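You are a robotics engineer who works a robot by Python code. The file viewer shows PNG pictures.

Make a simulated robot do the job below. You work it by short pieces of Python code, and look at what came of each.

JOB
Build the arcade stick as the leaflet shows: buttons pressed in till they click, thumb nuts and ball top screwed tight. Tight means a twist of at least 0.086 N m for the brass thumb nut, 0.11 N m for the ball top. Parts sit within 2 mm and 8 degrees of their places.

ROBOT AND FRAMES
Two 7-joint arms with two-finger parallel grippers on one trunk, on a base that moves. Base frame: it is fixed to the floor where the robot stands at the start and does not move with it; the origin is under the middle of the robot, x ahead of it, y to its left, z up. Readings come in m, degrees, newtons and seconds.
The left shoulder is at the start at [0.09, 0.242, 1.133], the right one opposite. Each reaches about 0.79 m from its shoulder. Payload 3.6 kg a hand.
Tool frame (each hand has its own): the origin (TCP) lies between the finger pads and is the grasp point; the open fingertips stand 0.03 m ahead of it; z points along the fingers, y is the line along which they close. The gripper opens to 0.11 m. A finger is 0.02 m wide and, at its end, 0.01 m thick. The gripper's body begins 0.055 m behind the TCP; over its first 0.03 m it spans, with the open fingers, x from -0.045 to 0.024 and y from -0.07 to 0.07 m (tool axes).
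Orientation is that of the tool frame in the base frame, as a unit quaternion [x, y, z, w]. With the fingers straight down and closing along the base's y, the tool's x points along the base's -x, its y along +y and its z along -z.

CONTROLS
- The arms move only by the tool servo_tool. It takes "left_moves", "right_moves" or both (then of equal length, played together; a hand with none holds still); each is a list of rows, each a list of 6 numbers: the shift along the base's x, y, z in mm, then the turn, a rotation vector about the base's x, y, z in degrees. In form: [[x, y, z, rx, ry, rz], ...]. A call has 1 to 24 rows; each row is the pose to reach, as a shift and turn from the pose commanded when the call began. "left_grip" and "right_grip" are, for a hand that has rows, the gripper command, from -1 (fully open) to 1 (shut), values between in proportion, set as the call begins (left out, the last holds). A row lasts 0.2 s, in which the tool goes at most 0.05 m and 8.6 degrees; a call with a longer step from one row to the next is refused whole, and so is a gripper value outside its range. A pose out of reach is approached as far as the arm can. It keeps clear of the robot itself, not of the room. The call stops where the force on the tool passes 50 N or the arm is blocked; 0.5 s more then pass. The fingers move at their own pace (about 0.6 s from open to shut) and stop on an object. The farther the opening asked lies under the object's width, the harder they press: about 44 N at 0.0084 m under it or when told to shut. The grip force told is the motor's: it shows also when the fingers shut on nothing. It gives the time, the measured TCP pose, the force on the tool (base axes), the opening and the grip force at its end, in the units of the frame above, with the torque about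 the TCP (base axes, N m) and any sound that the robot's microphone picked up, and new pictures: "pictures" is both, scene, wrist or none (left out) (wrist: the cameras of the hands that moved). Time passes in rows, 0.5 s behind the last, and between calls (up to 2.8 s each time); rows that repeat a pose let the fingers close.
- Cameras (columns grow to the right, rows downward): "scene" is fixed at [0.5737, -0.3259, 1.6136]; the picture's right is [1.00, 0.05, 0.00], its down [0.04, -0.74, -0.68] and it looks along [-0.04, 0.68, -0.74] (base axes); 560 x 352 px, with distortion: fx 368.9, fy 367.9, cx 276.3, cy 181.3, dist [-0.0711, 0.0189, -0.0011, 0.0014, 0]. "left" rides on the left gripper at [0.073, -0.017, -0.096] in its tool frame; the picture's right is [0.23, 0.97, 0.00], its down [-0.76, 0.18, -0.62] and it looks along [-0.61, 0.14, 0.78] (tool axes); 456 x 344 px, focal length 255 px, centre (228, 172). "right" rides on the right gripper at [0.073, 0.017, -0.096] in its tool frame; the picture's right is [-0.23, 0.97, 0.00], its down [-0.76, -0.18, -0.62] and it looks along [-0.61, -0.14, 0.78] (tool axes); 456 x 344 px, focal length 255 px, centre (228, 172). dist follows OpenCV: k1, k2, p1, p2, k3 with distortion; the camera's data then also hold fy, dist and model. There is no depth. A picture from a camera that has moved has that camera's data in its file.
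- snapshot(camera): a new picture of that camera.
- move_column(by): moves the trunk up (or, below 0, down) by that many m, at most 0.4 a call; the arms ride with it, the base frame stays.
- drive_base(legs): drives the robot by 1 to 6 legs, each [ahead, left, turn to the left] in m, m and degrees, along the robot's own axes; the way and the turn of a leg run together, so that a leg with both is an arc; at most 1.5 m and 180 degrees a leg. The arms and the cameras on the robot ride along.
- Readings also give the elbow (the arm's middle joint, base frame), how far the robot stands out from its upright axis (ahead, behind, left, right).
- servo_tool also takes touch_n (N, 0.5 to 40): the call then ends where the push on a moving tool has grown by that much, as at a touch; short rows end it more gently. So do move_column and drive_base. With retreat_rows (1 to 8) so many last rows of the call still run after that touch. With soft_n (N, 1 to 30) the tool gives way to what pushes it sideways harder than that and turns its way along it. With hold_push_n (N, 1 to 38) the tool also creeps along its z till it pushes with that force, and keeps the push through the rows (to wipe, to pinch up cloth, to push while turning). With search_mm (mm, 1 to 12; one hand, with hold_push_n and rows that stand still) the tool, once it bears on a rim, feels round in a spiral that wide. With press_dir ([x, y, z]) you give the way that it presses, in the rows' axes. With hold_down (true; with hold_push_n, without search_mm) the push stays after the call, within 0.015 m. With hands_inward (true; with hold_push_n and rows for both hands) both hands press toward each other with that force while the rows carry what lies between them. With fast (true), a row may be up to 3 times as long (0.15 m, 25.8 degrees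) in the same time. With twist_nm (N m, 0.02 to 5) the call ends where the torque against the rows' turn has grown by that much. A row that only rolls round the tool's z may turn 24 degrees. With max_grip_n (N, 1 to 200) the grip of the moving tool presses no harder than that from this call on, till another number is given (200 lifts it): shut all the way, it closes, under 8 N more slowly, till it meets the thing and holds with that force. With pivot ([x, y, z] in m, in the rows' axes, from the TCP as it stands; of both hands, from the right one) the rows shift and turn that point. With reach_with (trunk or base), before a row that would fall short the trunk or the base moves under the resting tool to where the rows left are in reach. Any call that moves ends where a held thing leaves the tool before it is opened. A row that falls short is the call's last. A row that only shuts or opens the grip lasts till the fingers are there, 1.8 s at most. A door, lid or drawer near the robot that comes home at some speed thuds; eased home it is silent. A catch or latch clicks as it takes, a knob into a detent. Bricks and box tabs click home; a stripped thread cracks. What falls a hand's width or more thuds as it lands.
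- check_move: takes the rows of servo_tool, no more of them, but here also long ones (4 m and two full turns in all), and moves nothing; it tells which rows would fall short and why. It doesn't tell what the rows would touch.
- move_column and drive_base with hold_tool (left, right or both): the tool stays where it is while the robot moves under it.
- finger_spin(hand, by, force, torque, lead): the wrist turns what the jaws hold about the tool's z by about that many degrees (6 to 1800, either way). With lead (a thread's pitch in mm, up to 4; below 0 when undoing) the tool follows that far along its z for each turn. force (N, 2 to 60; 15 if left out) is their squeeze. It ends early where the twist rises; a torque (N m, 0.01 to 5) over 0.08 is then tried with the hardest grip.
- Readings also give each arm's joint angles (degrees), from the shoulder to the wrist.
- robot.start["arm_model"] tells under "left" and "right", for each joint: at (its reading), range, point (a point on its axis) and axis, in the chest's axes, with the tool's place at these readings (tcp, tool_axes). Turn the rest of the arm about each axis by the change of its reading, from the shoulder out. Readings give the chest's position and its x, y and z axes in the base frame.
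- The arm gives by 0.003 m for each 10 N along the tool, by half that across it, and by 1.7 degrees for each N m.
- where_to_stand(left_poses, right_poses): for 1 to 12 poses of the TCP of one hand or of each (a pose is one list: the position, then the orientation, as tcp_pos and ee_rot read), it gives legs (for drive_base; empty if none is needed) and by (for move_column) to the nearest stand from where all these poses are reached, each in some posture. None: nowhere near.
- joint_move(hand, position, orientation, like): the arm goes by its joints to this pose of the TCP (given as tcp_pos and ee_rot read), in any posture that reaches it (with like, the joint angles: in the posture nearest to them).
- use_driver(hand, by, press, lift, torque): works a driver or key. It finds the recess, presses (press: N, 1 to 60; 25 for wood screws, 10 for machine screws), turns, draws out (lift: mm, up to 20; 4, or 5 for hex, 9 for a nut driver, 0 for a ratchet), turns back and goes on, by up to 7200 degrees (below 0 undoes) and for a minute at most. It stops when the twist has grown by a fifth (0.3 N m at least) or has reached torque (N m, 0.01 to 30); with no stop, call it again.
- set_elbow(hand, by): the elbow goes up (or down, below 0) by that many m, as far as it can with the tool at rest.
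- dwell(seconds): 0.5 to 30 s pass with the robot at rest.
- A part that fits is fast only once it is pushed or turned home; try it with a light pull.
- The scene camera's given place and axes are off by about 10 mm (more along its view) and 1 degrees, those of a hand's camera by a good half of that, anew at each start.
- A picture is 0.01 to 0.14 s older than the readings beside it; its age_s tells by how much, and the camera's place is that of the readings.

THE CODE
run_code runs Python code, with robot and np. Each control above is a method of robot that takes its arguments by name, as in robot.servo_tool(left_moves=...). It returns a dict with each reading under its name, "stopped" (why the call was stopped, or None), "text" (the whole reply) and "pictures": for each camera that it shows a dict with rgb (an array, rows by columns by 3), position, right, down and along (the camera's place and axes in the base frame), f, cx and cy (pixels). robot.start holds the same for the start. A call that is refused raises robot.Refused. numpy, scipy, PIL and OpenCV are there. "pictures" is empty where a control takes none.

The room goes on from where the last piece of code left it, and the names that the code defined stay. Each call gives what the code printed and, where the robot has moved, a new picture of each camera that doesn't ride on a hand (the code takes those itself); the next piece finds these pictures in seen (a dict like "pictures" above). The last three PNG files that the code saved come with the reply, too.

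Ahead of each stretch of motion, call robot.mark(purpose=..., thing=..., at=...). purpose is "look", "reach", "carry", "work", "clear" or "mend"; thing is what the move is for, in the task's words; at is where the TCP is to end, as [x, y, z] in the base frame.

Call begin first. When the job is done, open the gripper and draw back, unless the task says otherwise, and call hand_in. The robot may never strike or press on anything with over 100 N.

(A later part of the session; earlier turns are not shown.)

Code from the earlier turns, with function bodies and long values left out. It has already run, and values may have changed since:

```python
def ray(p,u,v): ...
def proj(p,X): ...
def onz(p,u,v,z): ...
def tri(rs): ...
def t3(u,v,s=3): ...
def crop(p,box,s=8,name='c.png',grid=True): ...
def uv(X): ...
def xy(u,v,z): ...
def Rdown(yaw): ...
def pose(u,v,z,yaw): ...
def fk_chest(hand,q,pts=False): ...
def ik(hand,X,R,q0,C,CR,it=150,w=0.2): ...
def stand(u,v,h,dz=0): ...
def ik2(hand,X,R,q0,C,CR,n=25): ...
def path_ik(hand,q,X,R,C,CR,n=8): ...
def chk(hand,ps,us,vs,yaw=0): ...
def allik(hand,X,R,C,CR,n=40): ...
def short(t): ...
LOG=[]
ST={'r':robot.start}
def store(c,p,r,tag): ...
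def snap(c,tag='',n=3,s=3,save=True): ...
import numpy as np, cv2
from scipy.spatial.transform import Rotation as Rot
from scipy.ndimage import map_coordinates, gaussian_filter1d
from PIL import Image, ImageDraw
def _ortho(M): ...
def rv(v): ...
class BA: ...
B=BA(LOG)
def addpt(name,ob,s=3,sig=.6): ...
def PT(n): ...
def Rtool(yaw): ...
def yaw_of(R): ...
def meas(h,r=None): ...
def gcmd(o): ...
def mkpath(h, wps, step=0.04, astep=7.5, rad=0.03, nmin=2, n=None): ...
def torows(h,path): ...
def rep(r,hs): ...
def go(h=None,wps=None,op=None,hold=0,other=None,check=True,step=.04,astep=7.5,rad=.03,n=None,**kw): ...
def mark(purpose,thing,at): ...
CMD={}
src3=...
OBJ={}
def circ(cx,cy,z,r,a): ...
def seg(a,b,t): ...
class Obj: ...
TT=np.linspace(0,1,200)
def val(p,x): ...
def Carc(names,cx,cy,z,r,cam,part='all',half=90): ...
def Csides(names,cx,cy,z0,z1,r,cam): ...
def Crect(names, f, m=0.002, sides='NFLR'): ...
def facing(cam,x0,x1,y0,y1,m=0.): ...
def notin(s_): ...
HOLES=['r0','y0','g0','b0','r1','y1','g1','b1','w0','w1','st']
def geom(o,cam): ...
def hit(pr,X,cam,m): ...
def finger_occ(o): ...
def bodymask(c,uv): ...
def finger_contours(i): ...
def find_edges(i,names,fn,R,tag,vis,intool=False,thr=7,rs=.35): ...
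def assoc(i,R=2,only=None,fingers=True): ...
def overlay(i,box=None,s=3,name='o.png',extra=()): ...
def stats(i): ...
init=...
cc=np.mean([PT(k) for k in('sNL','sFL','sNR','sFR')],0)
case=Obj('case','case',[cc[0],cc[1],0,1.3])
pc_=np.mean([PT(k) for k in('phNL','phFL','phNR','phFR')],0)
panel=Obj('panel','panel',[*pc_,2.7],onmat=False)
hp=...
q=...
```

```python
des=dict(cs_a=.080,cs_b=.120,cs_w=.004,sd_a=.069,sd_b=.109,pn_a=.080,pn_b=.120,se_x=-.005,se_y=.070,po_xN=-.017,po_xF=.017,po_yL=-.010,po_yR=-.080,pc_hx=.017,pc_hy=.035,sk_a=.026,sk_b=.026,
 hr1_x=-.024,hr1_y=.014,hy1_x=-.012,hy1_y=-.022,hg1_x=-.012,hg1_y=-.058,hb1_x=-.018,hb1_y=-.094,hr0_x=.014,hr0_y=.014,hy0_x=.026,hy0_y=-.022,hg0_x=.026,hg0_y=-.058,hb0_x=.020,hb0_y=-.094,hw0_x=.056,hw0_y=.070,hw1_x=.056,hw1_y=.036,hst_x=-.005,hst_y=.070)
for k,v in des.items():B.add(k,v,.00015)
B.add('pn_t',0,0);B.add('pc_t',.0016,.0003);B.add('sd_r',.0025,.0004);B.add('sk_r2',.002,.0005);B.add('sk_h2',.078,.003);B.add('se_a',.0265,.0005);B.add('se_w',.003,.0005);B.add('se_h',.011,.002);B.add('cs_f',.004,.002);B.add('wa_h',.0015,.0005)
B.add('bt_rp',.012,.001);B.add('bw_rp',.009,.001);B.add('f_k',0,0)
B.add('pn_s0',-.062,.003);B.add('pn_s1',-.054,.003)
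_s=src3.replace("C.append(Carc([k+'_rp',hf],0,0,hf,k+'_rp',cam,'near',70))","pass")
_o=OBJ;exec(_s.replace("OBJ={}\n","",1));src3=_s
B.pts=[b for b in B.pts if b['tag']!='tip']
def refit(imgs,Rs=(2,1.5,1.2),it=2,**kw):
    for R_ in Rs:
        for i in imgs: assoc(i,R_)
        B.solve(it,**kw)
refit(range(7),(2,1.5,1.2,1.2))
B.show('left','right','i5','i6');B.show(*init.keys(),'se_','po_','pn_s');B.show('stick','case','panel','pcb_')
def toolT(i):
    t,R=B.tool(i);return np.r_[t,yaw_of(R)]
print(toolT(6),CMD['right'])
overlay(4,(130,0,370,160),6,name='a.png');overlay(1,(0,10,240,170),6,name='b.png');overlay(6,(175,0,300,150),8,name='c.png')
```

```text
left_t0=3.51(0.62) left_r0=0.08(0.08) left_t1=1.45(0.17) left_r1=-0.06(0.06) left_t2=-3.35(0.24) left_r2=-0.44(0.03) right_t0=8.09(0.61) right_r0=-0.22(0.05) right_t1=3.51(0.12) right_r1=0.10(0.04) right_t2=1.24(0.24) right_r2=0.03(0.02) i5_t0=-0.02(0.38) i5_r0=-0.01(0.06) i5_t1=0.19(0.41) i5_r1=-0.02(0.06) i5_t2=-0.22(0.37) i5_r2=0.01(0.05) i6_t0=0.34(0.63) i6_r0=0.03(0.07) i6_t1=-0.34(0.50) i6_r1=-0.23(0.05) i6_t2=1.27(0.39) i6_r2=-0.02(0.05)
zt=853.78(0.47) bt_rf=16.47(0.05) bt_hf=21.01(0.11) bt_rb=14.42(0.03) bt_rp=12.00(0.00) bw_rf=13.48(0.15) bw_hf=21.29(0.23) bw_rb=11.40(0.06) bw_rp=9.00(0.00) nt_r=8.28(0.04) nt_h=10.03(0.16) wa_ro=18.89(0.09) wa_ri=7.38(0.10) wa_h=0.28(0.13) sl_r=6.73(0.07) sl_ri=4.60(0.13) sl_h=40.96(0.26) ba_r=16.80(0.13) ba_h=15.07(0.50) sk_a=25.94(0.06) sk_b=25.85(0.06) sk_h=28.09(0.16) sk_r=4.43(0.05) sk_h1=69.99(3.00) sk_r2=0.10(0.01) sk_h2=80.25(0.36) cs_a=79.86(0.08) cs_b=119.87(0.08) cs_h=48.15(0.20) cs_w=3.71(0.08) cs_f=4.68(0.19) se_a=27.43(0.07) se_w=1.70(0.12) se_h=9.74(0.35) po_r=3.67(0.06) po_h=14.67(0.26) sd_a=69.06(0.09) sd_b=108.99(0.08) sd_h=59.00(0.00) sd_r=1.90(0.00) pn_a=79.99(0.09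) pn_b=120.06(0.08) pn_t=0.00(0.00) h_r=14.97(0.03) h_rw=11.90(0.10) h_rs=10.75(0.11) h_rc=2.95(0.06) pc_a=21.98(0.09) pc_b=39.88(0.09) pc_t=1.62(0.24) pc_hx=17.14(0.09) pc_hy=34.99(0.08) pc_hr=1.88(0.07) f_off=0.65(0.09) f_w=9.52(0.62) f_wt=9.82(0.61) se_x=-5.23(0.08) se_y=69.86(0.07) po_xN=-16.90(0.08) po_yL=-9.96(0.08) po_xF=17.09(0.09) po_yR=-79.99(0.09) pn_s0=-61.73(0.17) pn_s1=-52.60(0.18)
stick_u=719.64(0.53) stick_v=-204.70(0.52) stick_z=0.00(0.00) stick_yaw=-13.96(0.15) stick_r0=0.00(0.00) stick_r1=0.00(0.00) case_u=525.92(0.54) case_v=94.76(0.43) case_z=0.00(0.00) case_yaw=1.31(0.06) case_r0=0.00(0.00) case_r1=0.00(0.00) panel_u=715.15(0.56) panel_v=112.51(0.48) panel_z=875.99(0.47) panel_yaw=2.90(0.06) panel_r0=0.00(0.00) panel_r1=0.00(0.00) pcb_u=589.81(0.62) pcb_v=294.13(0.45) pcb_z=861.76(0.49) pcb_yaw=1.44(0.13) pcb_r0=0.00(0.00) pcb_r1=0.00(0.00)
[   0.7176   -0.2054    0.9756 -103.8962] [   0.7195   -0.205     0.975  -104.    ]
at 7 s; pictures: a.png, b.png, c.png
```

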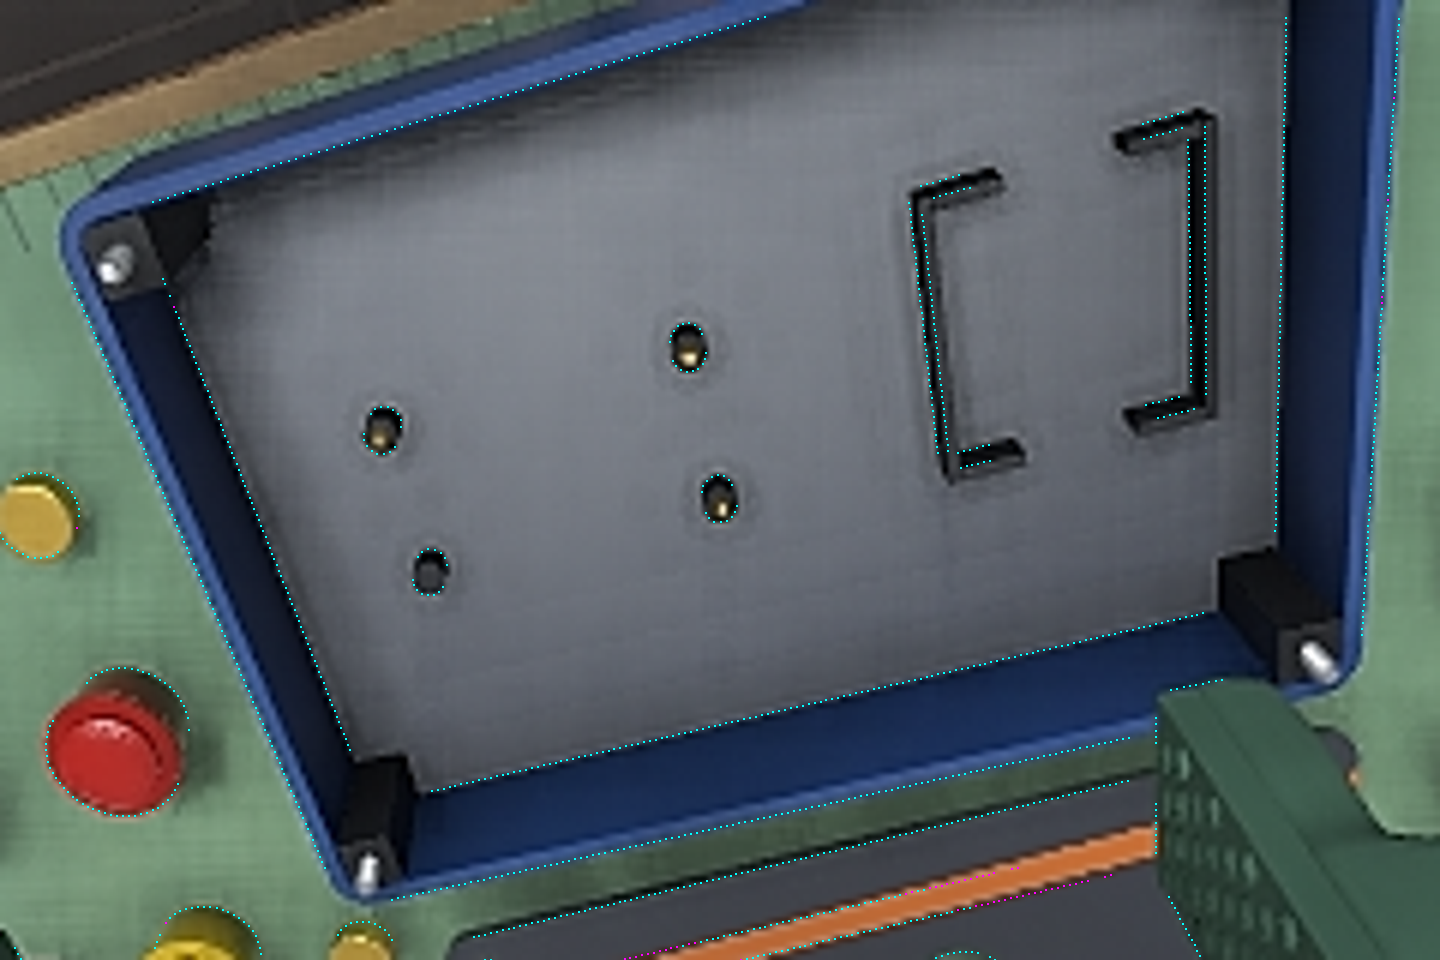

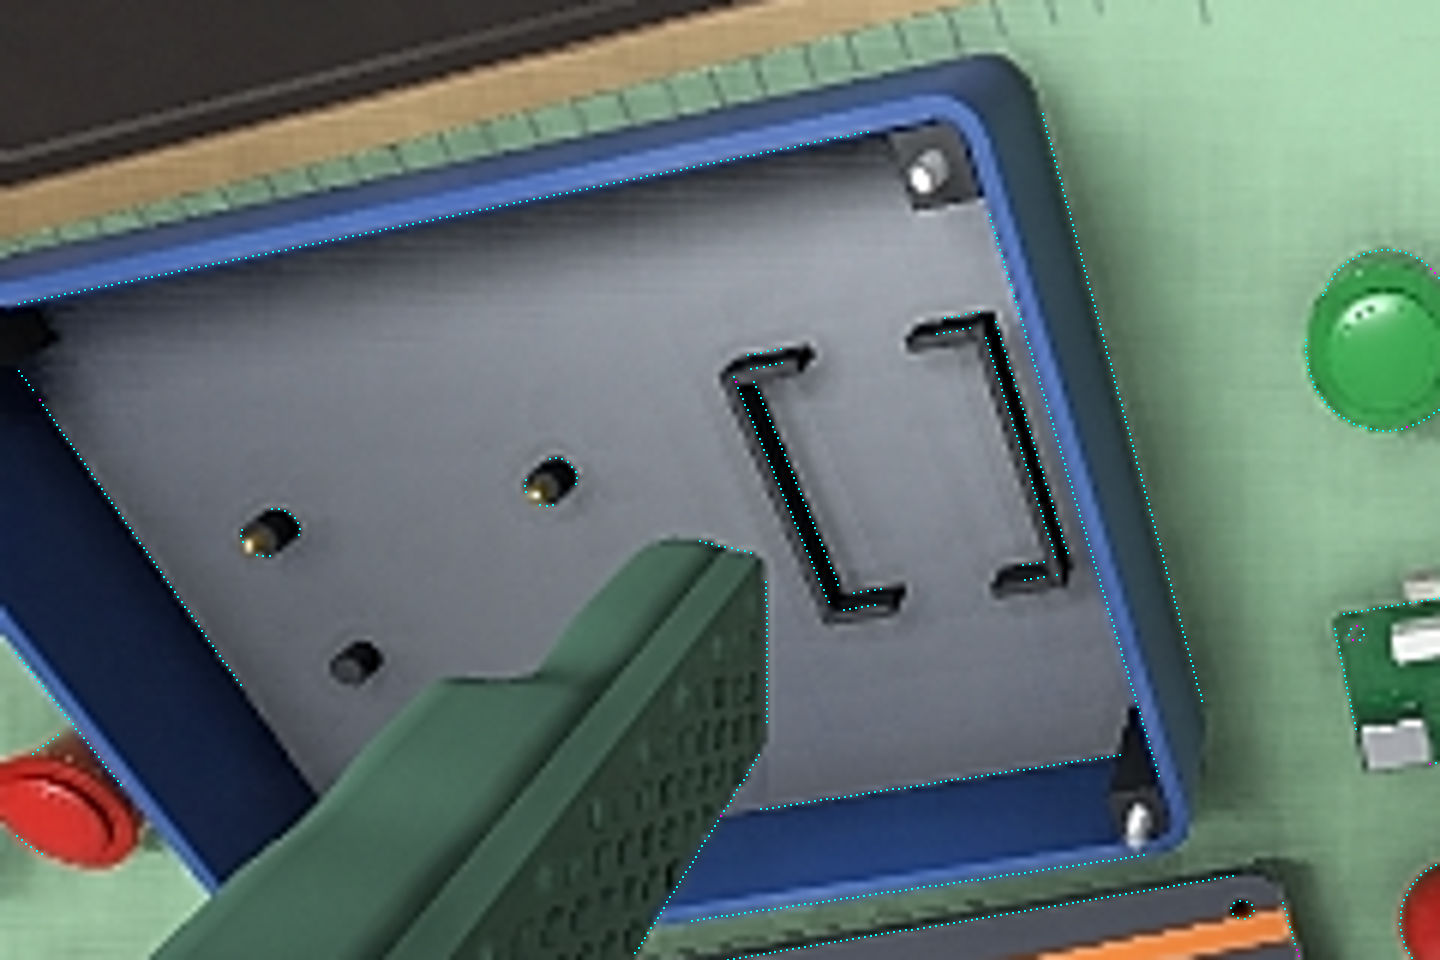

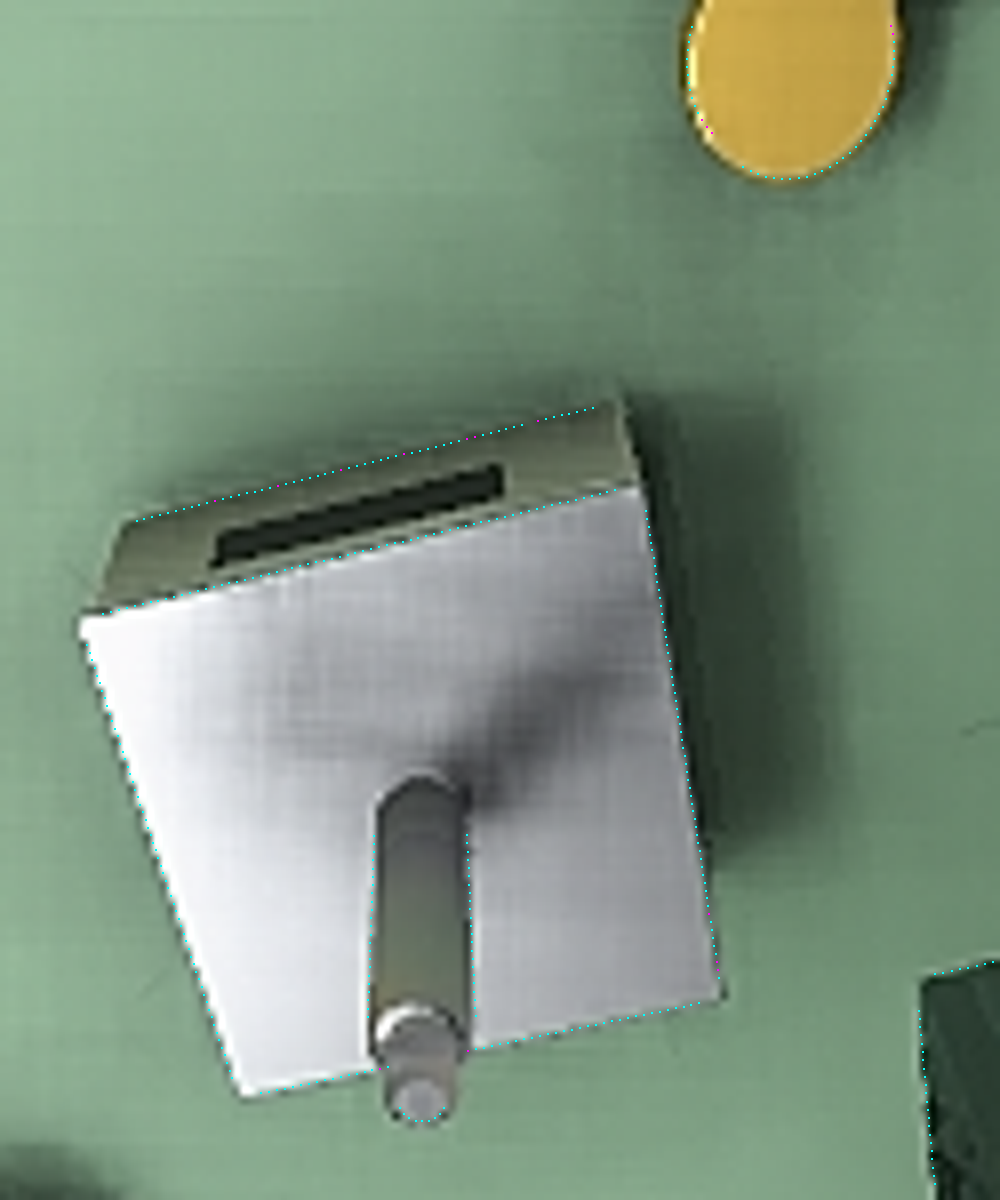

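```python
B.extra.append((['f_w','f_wt'],lambda p:(p['f_w']-p['f_wt'])/.00015))
B.add('sk_r2',.002,0);B.add('sk_h2',.078,.002)
B.solve(2)
OFF={'left':np.zeros(4),'right':np.zeros(4)}
def setoff(h,i):
    t=toolT(i);d=t-CMD[h];d[3]=(d[3]+180)%360-180;OFF[h]=d;print('tool',t,'off',d)
def A(h,u,v,z,yaw): return np.array([u,v,z,yaw])-OFF[h]
def pos(n): return OBJ[n].T()[0]
def oyaw(n): return np.degrees(B.p[n+'_yaw'])
def grip(h,op,n=1,**kw):
    r=robot.servo_tool(**{h+'_moves':[[0.]*6]*n,h+'_grip':1.0 if op==0 else gcmd(op)},**kw);ST['r']=r;rep(r,[h]);return r
setoff('right',6)
s=pos('stick');print(s,oyaw('stick'))
go('right',[A('right',s[0],s[1],s[2]+.040,oyaw('stick')-90)],step=.03,touch_n=None) if False else go('right',[A('right',s[0],s[1],s[2]+.040,oyaw('stick')-90)],step=.03)
grip('right',0)
i=snap('right','stick gripped')
```

```text
tool [   0.7177   -0.2053    0.9756 -103.9003] off [-0.0018 -0.0003  0.0006  0.0997]
[ 0.7197 -0.2048  0.8538] -13.963742926156332
right: meas [ 0.7214 -0.2054  0.8937] yaw -103.9 tilt [-0.  -0.2] cmd [   0.7215   -0.2045    0.8932 -104.0635] F [-0.3 -0.4  0. ] M [-0.02 -0.    0.  ] open 0.0748 gf 0.0 q [ 101   41  -99   84 -119   97  -63]
 t 8.7 stopped: None | right joints allow a turn about the tool's z of: [260.0, -110.0]
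right: meas [ 0.7209 -0.2052  0.8941] yaw -103.8 tilt [0.2 0.2] cmd [   0.7215   -0.2045    0.8932 -104.0635] F [-1.7 -0.3  1.1] M [-0.   -0.03  0.03] open 0.0512 gf 43.8 q [ 101   41  -99   84 -118   97  -63]
 t 9.7 stopped: None | right joints allow a turn about the tool's z of: [260.0, -110.0]
pic 7 right stick gripped
at 10 s; pictures: scene, right_7.png
```

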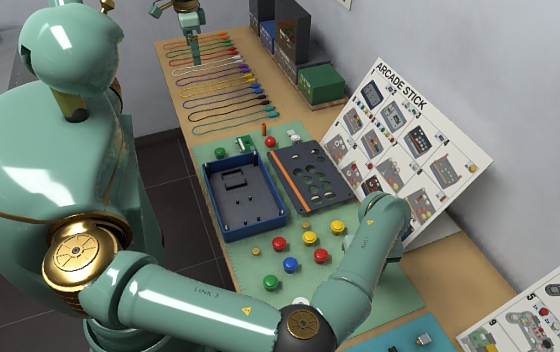

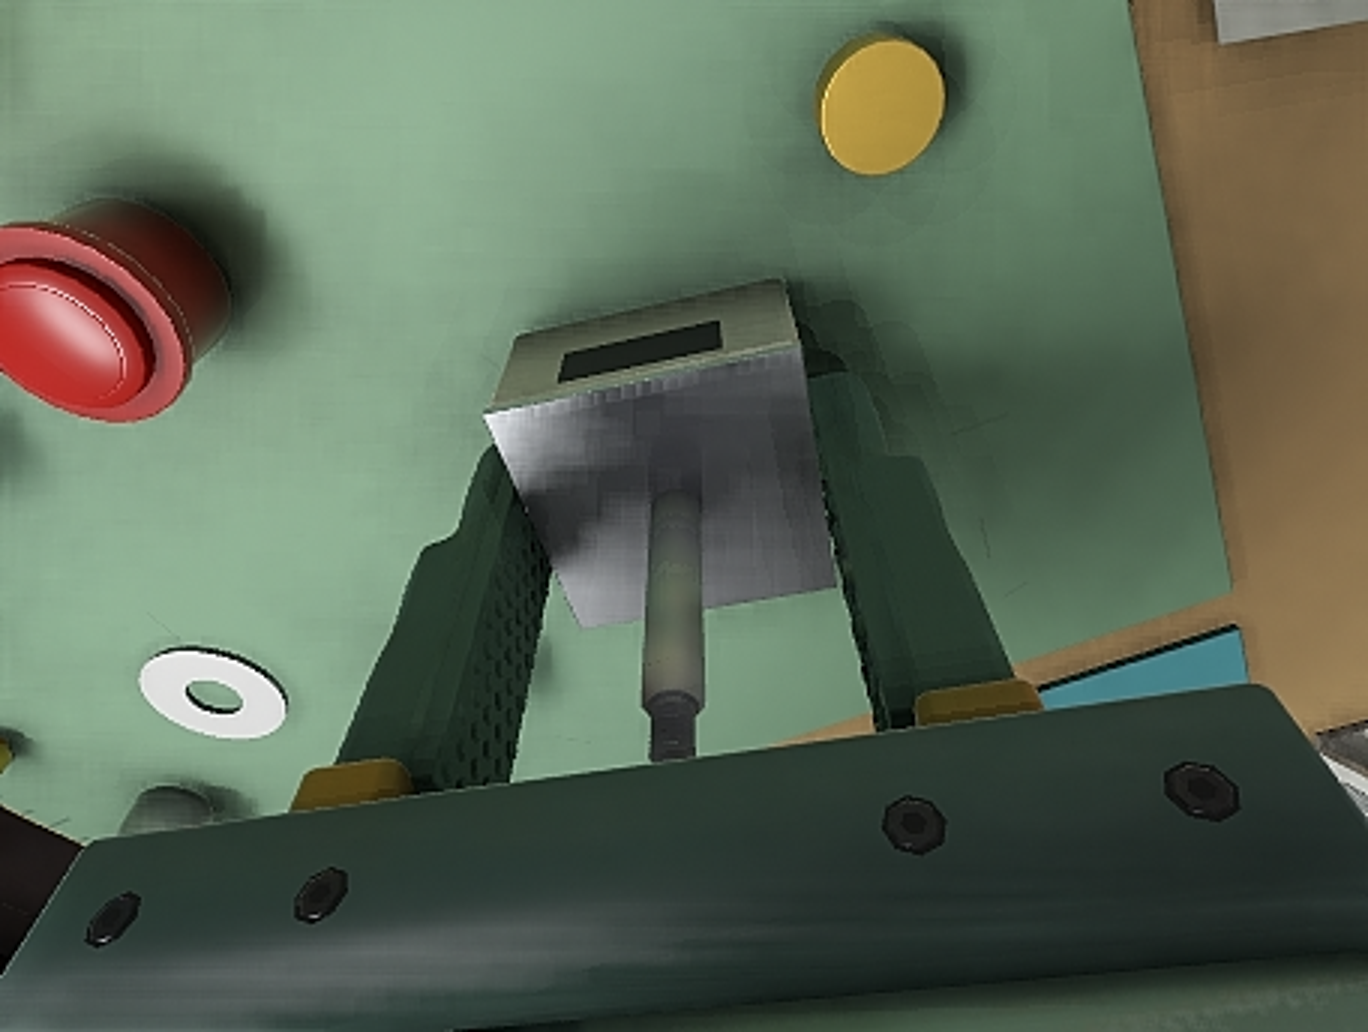

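```python
src4=r'''
def Rz(a): return Rot.from_euler('z',a,degrees=True).as_matrix()
def relof(o,i):
    t,R=B.tool(i);Ru=R@np.diag([-1,1,-1.]);p,Ro=o.T();Rr=Ru.T@Ro
    return np.r_[Ru.T@(p-t),np.degrees(np.arctan2(Rr[1,0],Rr[0,0]))],np.degrees(Rr[:2,2])
def held(name,kind,i,rel,zs=.0003,tilt=.5,xs=.002):
    t,R=B.tool(i);Ru=R@np.diag([-1,1,-1.]);p=t+Ru@rel[:3]
    o=Obj(name,kind,[*p,yaw_of(R)+rel[3]],imgs={i},onmat=False,sig=(.01,.01,.01,.03),tilt=np.radians(tilt))
    def f(p):
        t,R=B.tool(i,p);Ru=R@np.diag([-1,1,-1.]);return (Ru.T@(o.T(p)[0]-t)-rel[:3])/[xs,xs,zs]
    B.extra.append((o.n[:3]+B.camnames(i)[6:],f));LOG[i]['free']=False
    return o
def moved(name,i,new=None,**kw):
    o=OBJ[name];o.last=i-1
    if new:
        p=o.T()[0];o2=Obj(new,o.kind,[*p,oyaw(name)],onmat=o.onmat,**kw);o2.first=i;return o2
def local(i,Rs=(4,3,2,1.5,1.2),objs=(),glob=True):
    B.img(i);pre=tuple([f'i{i}_']+[o+'_' for o in objs])
    for R_ in Rs:
        assoc(i,R_);B.solve(2,free=lambda n:n.startswith(pre),blocks=[b for b in B.edges if b['i']==i])
    if glob:B.solve(1)
    stats(i);B.show(*pre)
def aimheld(h,rel,target,yaw):
    ty=yaw-rel[3];p=np.array(target)-Rz(ty)@rel[:3];return A(h,*p,ty)
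'''
exec(src4)
LOG[7]['free']=False
o=moved('stick',7,'stick7',sig=(.002,.002,0,.02));o.last=7
local(7,objs=['stick7']);rel,tl=relof(o,7);print(rel,tl);setoff('right',7)
overlay(7,name='a.png')
seat=case.W([-.005,.070,.0045]);print(seat)
tg=aimheld('right',rel,seat,oyaw('case'));print(tg)
mark('carry','stick unit',tg)
c=CMD['right']
go('right',[(c[0],c[1],.965,c[3]),(tg[0]+.01,tg[1]-.02,.985,tg[3]),(tg[0],tg[1],.965,tg[3]),(tg[0],tg[1],tg[2]+.022,tg[3])],rad=.05)
snap('right','over seat')
```

```text
7 {'red2': (160, 0.22), 'white2': (33, 0.33), 'nutA': (5, 0.55), 'nutD': (78, 0.44), 'washer': (171, 0.08), 'stick7': (409, 0.2)}
stick7_u=720.66(0.38) stick7_v=-204.84(0.39) stick7_z=0.00(0.00) stick7_yaw=-13.89(0.14) stick7_r0=0.00(0.00) stick7_r1=0.00(0.00) i7_t0=0.38(0.40) i7_r0=-0.23(0.07) i7_t1=0.24(0.36) i7_r1=0.04(0.05) i7_t2=0.45(0.35) i7_r2=-0.03(0.05)
[ 0.0001 -0.0001 -0.0399 89.9622] [0.0159 0.1407]
tool [   0.7207   -0.2047    0.8937 -103.851 ] off [-0.0009 -0.0002  0.0005  0.2125]
[0.5194 0.1645 0.8583]
[  0.5203   0.1649   0.8977 -88.8672]
right: meas [0.5204 0.1647 0.9202] yaw -88.9 tilt [-0.  -0.2] cmd [  0.5203   0.1649   0.9197 -88.8672] F [ 0.2  0.  -1. ] M [0.   0.01 0.  ] open 0.0512 gf 43.9 q [ 101   -7  -94   94 -124  105  -24]
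 t 13.4 stopped: None | right joints allow a turn about the tool's z of: [220.0, -150.0]
pic 8 right over seat
at 13 s; pictures: scene, a.png, right_8.png
```

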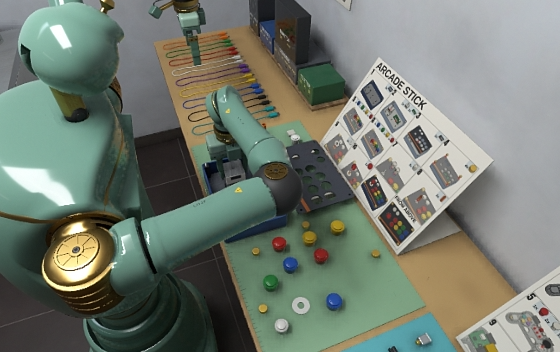

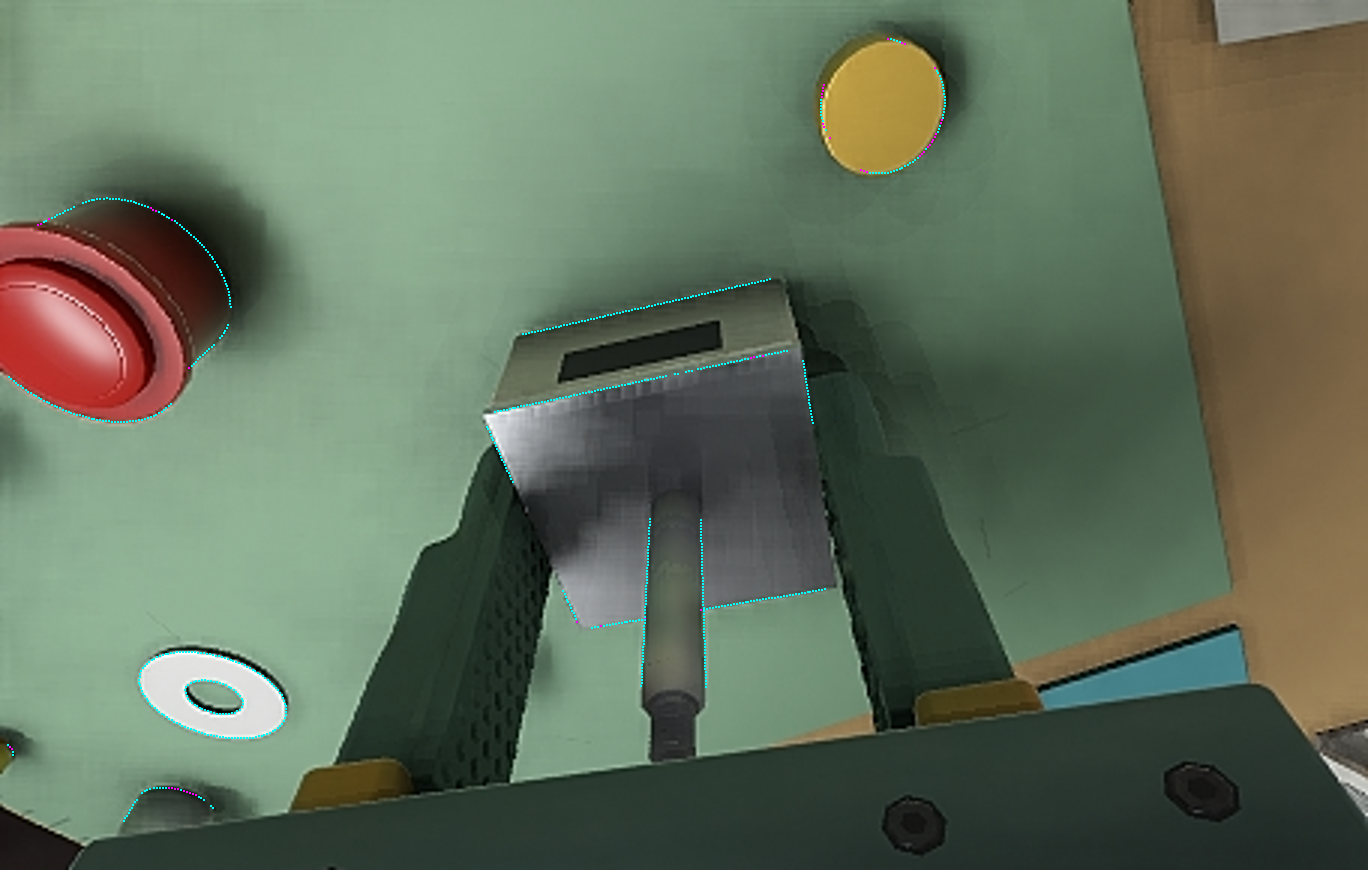

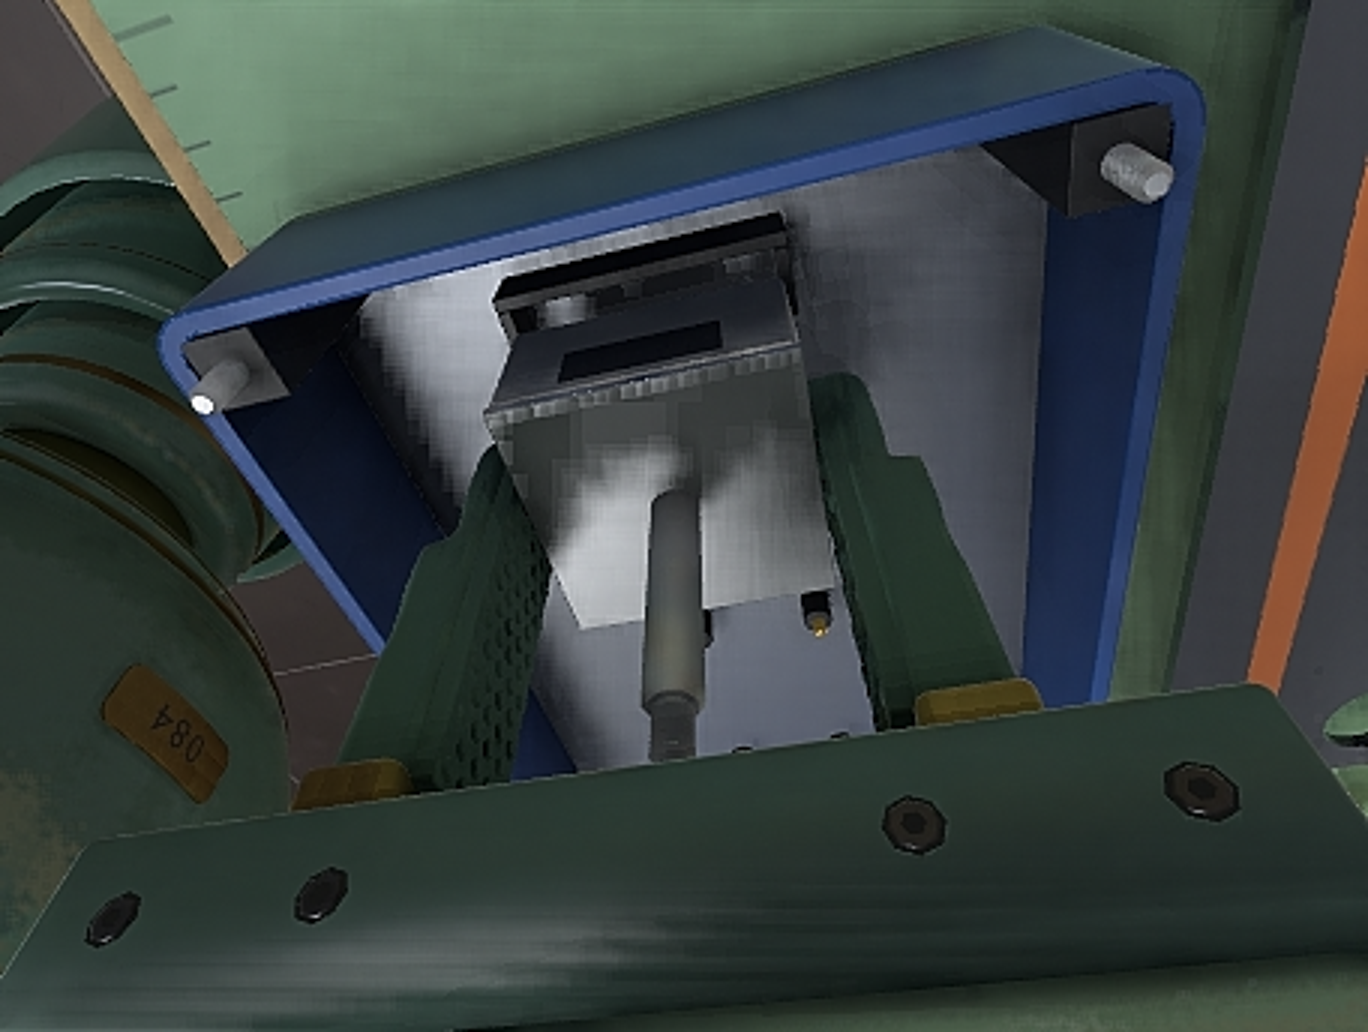

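```python
o=held('stick8','stick',8,rel,tilt=.2,xs=.0003)
local(8,objs=['stick8']);print(relof(o,8));setoff('right',8)
print('unit in case frame',case.L(o.T()[0]),oyaw('stick8')-oyaw('case'))
B.show('se_','cs_','sd_','po_','case','right_','zt')
overlay(8,name='a.png');overlay(8,(150,50,290,150),9,name='b.png')
```

```text
8 {'case': (614, 0.13), 'panel': (166, 0.14), 'stick8': (355, 0.13)}
i8_t0=0.41(0.33) i8_r0=0.11(0.06) i8_t1=-0.37(0.31) i8_r1=-0.09(0.06) i8_t2=0.08(0.31) i8_r2=-0.01(0.05) stick8_u=520.26(0.34) stick8_v=164.16(0.33) stick8_z=880.65(0.38) stick8_yaw=1.17(0.14) stick8_r0=0.02(0.12) stick8_r1=-0.04(0.10)
(array([ 0.    ,  0.0001, -0.0399, 90.1137]), array([0.0804, 0.0186]))
tool [  0.5202   0.1642   0.9206 -88.9478] off [-0.0001 -0.0007  0.0009 -0.0806]
unit in case frame [-0.004   0.0696  0.0269] -0.1474791375180513
right_t0=8.04(0.16) right_r0=-0.26(0.04) right_t1=3.51(0.11) right_r1=0.11(0.04) right_t2=1.27(0.20) right_r2=0.04(0.02) zt=853.72(0.37) cs_a=79.89(0.07) cs_b=119.87(0.08) cs_h=48.15(0.19) cs_w=3.73(0.08) cs_f=4.76(0.18) se_a=27.29(0.05) se_w=1.96(0.09) se_h=9.53(0.26) po_r=3.70(0.06) po_h=14.49(0.23) sd_a=69.07(0.09) sd_b=108.99(0.08) sd_h=59.00(0.00) sd_r=1.90(0.00) case_u=525.87(0.31) case_v=94.71(0.30) case_z=0.00(0.00) case_yaw=1.31(0.05) case_r0=0.00(0.00) case_r1=0.00(0.00) se_x=-5.19(0.05) se_y=69.85(0.07) po_xN=-16.88(0.08) po_yL=-9.94(0.08) po_xF=17.08(0.08) po_yR=-80.00(0.09)
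at 13 s; pictures: a.png, b.png
```

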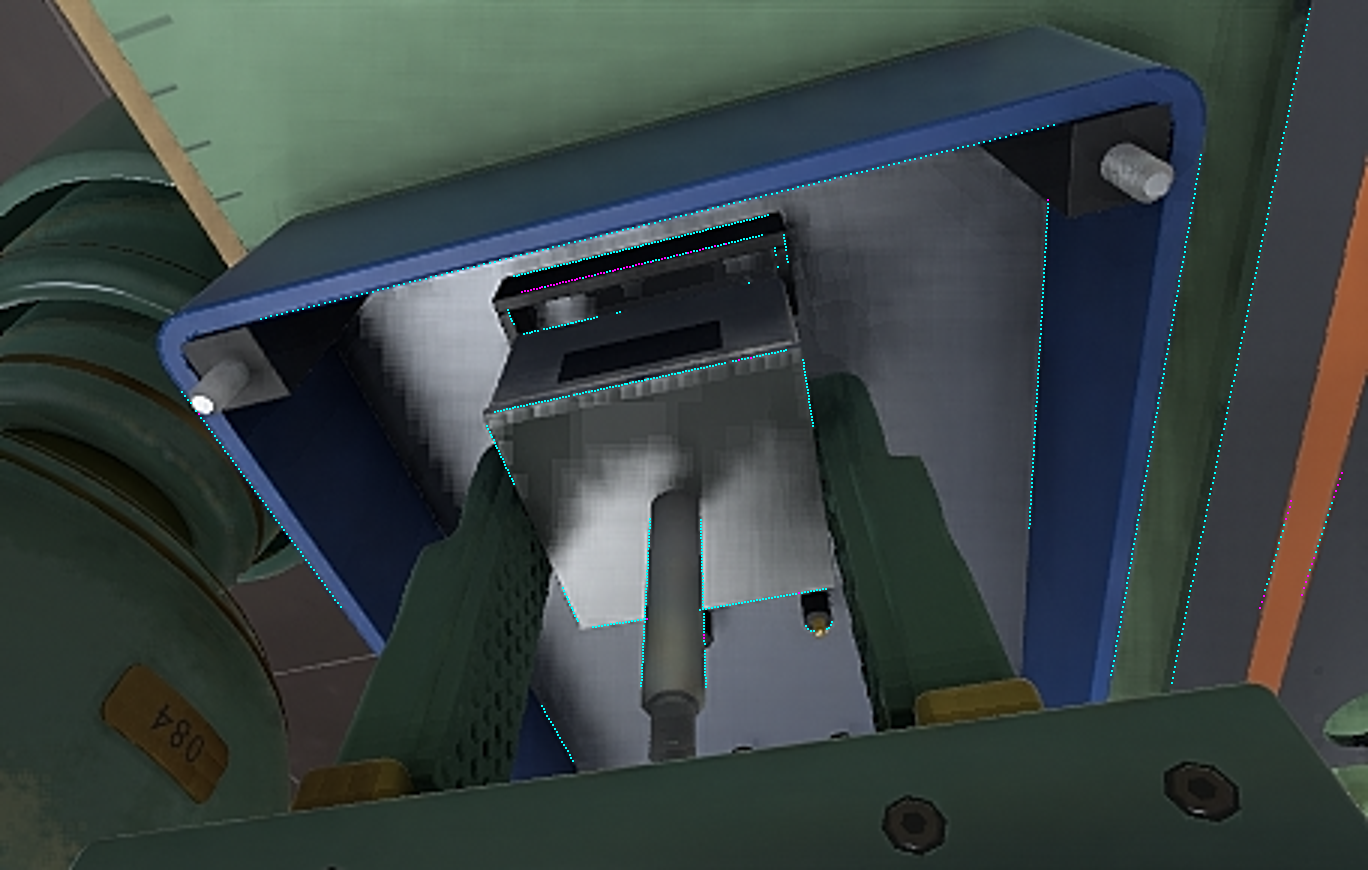

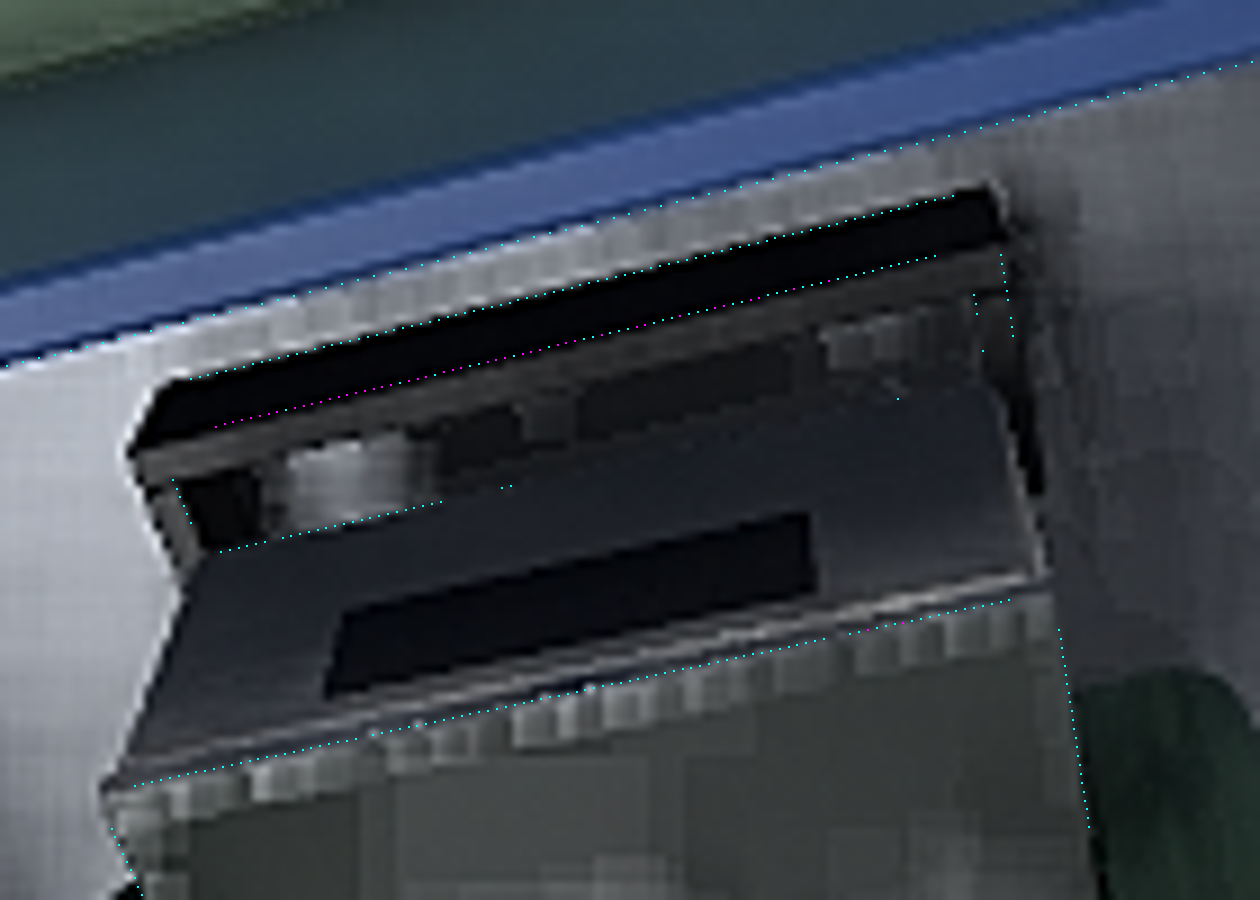

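```python
rel=relof(o,8)[0]
seat=case.W([-.005,.070,.0045]);tg=aimheld('right',rel,seat,oyaw('case'));print(tg)
go('right',[tg+[0,0,.012,0],tg+[0,0,-.003,0]],step=.005,rad=.003,touch_n=6)
i=snap('right','seated')
o=held('stick9','stick',i,rel,tilt=.3,xs=.0005,zs=.0005)
local(i,objs=['stick9']);print(relof(o,i));setoff('right',i)
print('unit in case frame',case.L(o.T()[0]),oyaw('stick9')-oyaw('case'))
```

```text
[  0.5193   0.1653   0.8973 -88.7197]
right: meas [0.5181 0.1645 0.9127] yaw -88.9 tilt [-0.  -0.2] cmd [  0.5181   0.1645   0.9127 -88.9032] F [ 0.3 -1.  -1.2] M [0.   0.   0.01] open 0.0512 gf 43.6 q [ 100   -7  -94   93 -124  104  -23]
 t 14.8 stopped: stopped in row 5 (right hand): the force on the tool changed by as much as was asked; the commanded pose now lies on the row's line, as far along as the tool got | right joints allow a turn about the tool's z of: [220.0, -150.0] | stopped in row 5 (right hand): the force on the tool changed by as much as was asked; the commanded pose now lies on the row's line, as far along as the tool got
pic 9 right seated
9 {'case': (610, 0.13), 'panel': (157, 0.12), 'stick9': (374, 0.12)}
i9_t0=0.89(0.30) i9_r0=0.12(0.05) i9_t1=0.07(0.29) i9_r1=-0.07(0.06) i9_t2=0.30(0.29) i9_r2=0.03(0.05) stick9_u=519.28(0.31) stick9_v=165.19(0.31) stick9_z=872.55(0.37) stick9_yaw=1.25(0.14) stick9_r0=0.12(0.13) stick9_r1=-0.09(0.11)
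(array([-0.0001,  0.0001, -0.0399, 90.1691]), array([ 0.1378, -0.0101]))
tool [  0.5191   0.1651   0.9125 -88.9224] off [ 0.0011  0.0006 -0.0002 -0.0192]
unit in case frame [-0.0048  0.0706  0.0189] -0.07756472912062096
at 15 s; pictures: scene, right_9.png
```

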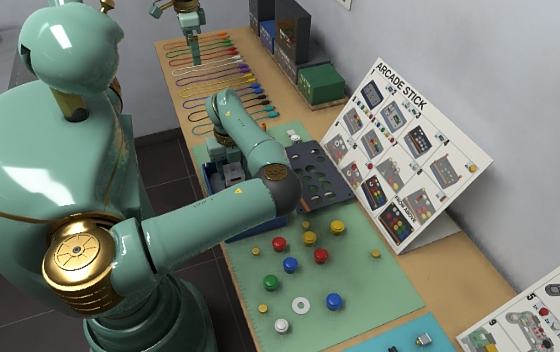

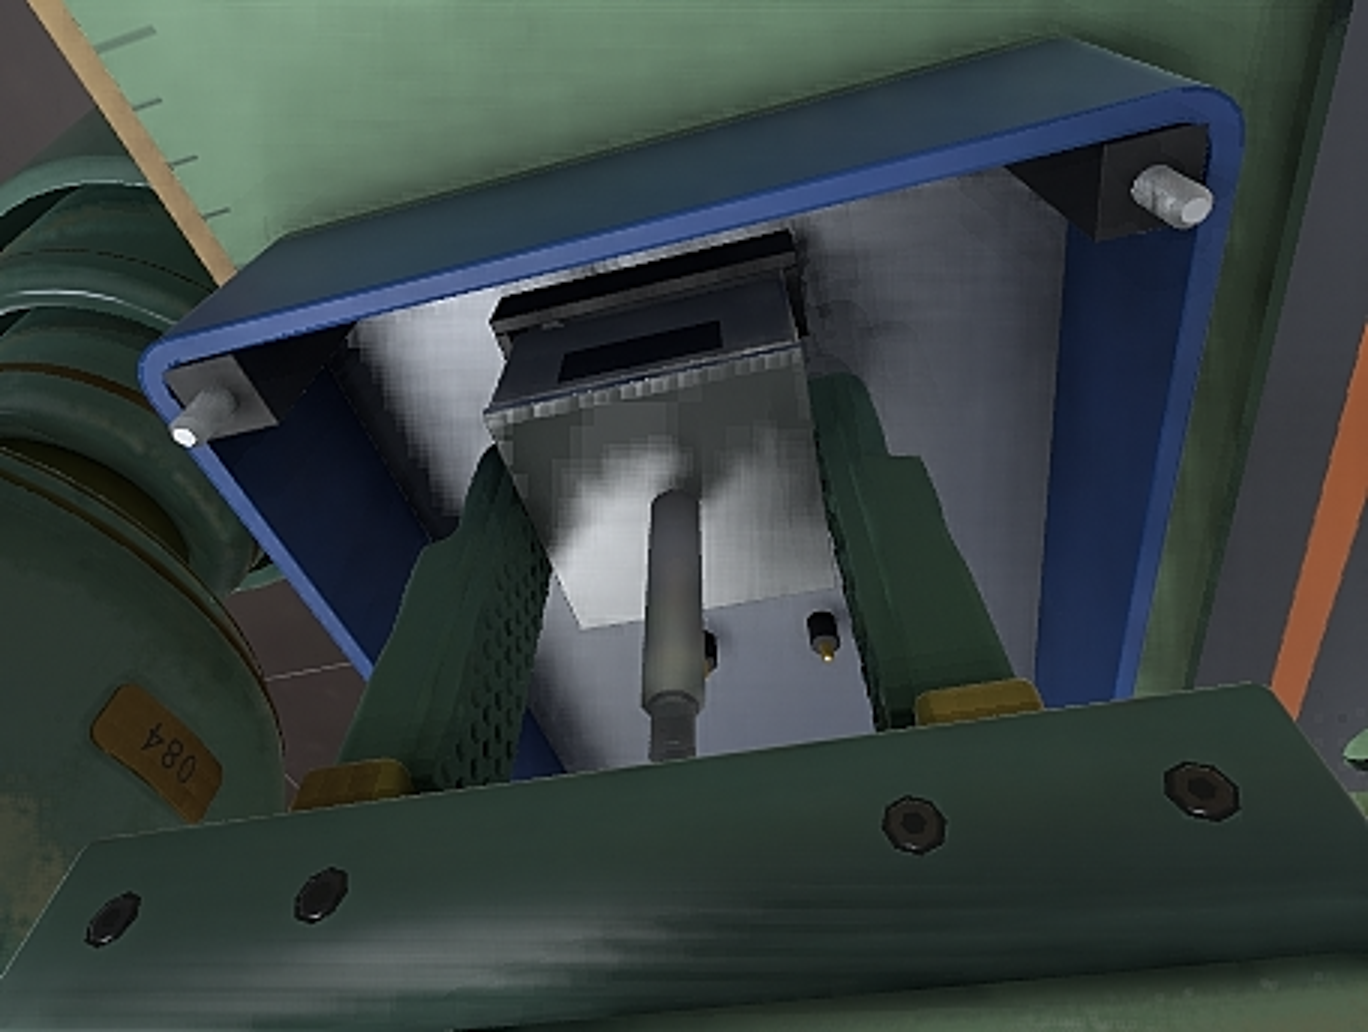

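```python
print(ST['r']['text'])
B.add('se_h',.016,.003);B.add('se_a',.0265,.0005);B.add('se_w',.003,.0005)
refit([0,1,4,8,9],(2,1.5,1.2))
B.show('se_','cs_','case');print('unit in case frame',case.L(pos('stick9')))
overlay(9,(150,60,290,150),9,name='b.png');overlay(4,(270,10,345,90),12,name='a.png');overlay(1,(105,50,190,125),12,name='c.png')
```

```text
time_s: 14.8
left_tcp_pos: [0.2792, 0.6381, 1.1045]
left_ee_rot: [-0.191, 0.982, 0.001, 0.001]
left_contact_force: [0.9, -0.4, 0.0]
left_moment: [0.0, 0.0, -0.02]
left_opening: 0.1099
left_gripper_force: 0.0
left_joint angles: [27.8, 127.2, -10.3, 117.8, 155.8, -98.1, 46.2]
left_elbow: [-0.0046, 0.5849, 1.3178]
right_tcp_pos: [0.4187, 0.3466, 0.9127]
right_ee_rot: [0.551, 0.834, -0.001, 0.001]
right_contact_force: [0.6, -0.8, -1.2]
right_moment: [0.0, 0.0, 0.01]
right_opening: 0.0512
right_gripper_force: 43.6
right_joint angles: [99.9, -7.3, -94.3, 93.3, -124.3, 104.1, -23.0]
right_elbow: [0.5491, 0.0887, 1.1255]
right joints allow a turn about the tool's z of: [220.0, -150.0]
trunk travel left (down, up): [-0.251, 0.512]
robot x, y, heading: [0.1211, 0.1037, 21.8]
stands out: [0.462, 0.297, 0.568, 0.301]
chest position: [0.1828, 0.1294, 1.1365]
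chest axes: [[0.9099, 0.3659, -0.1956], [-0.3731, 0.9278, -0.0002], [0.1814, 0.0731, 0.9807]]
stopped in row 5 (right hand): the force on the tool changed by as much as was asked; the commanded pose now lies on the row's line, as far along as the tool got
cs_a=79.88(0.07) cs_b=119.87(0.07) cs_h=48.05(0.19) cs_w=3.82(0.07) cs_f=5.03(0.17) se_a=26.72(0.05) se_w=2.58(0.07) se_h=17.00(0.23) case_u=525.73(0.28) case_v=94.72(0.28) case_z=0.00(0.00) case_yaw=1.30(0.05) case_r0=0.00(0.00) case_r1=0.00(0.00) se_x=-4.90(0.04) se_y=70.02(0.06)
unit in case frame [-0.0047  0.0705  0.0188]
at 15 s; pictures: b.png, a.png, c.png
```

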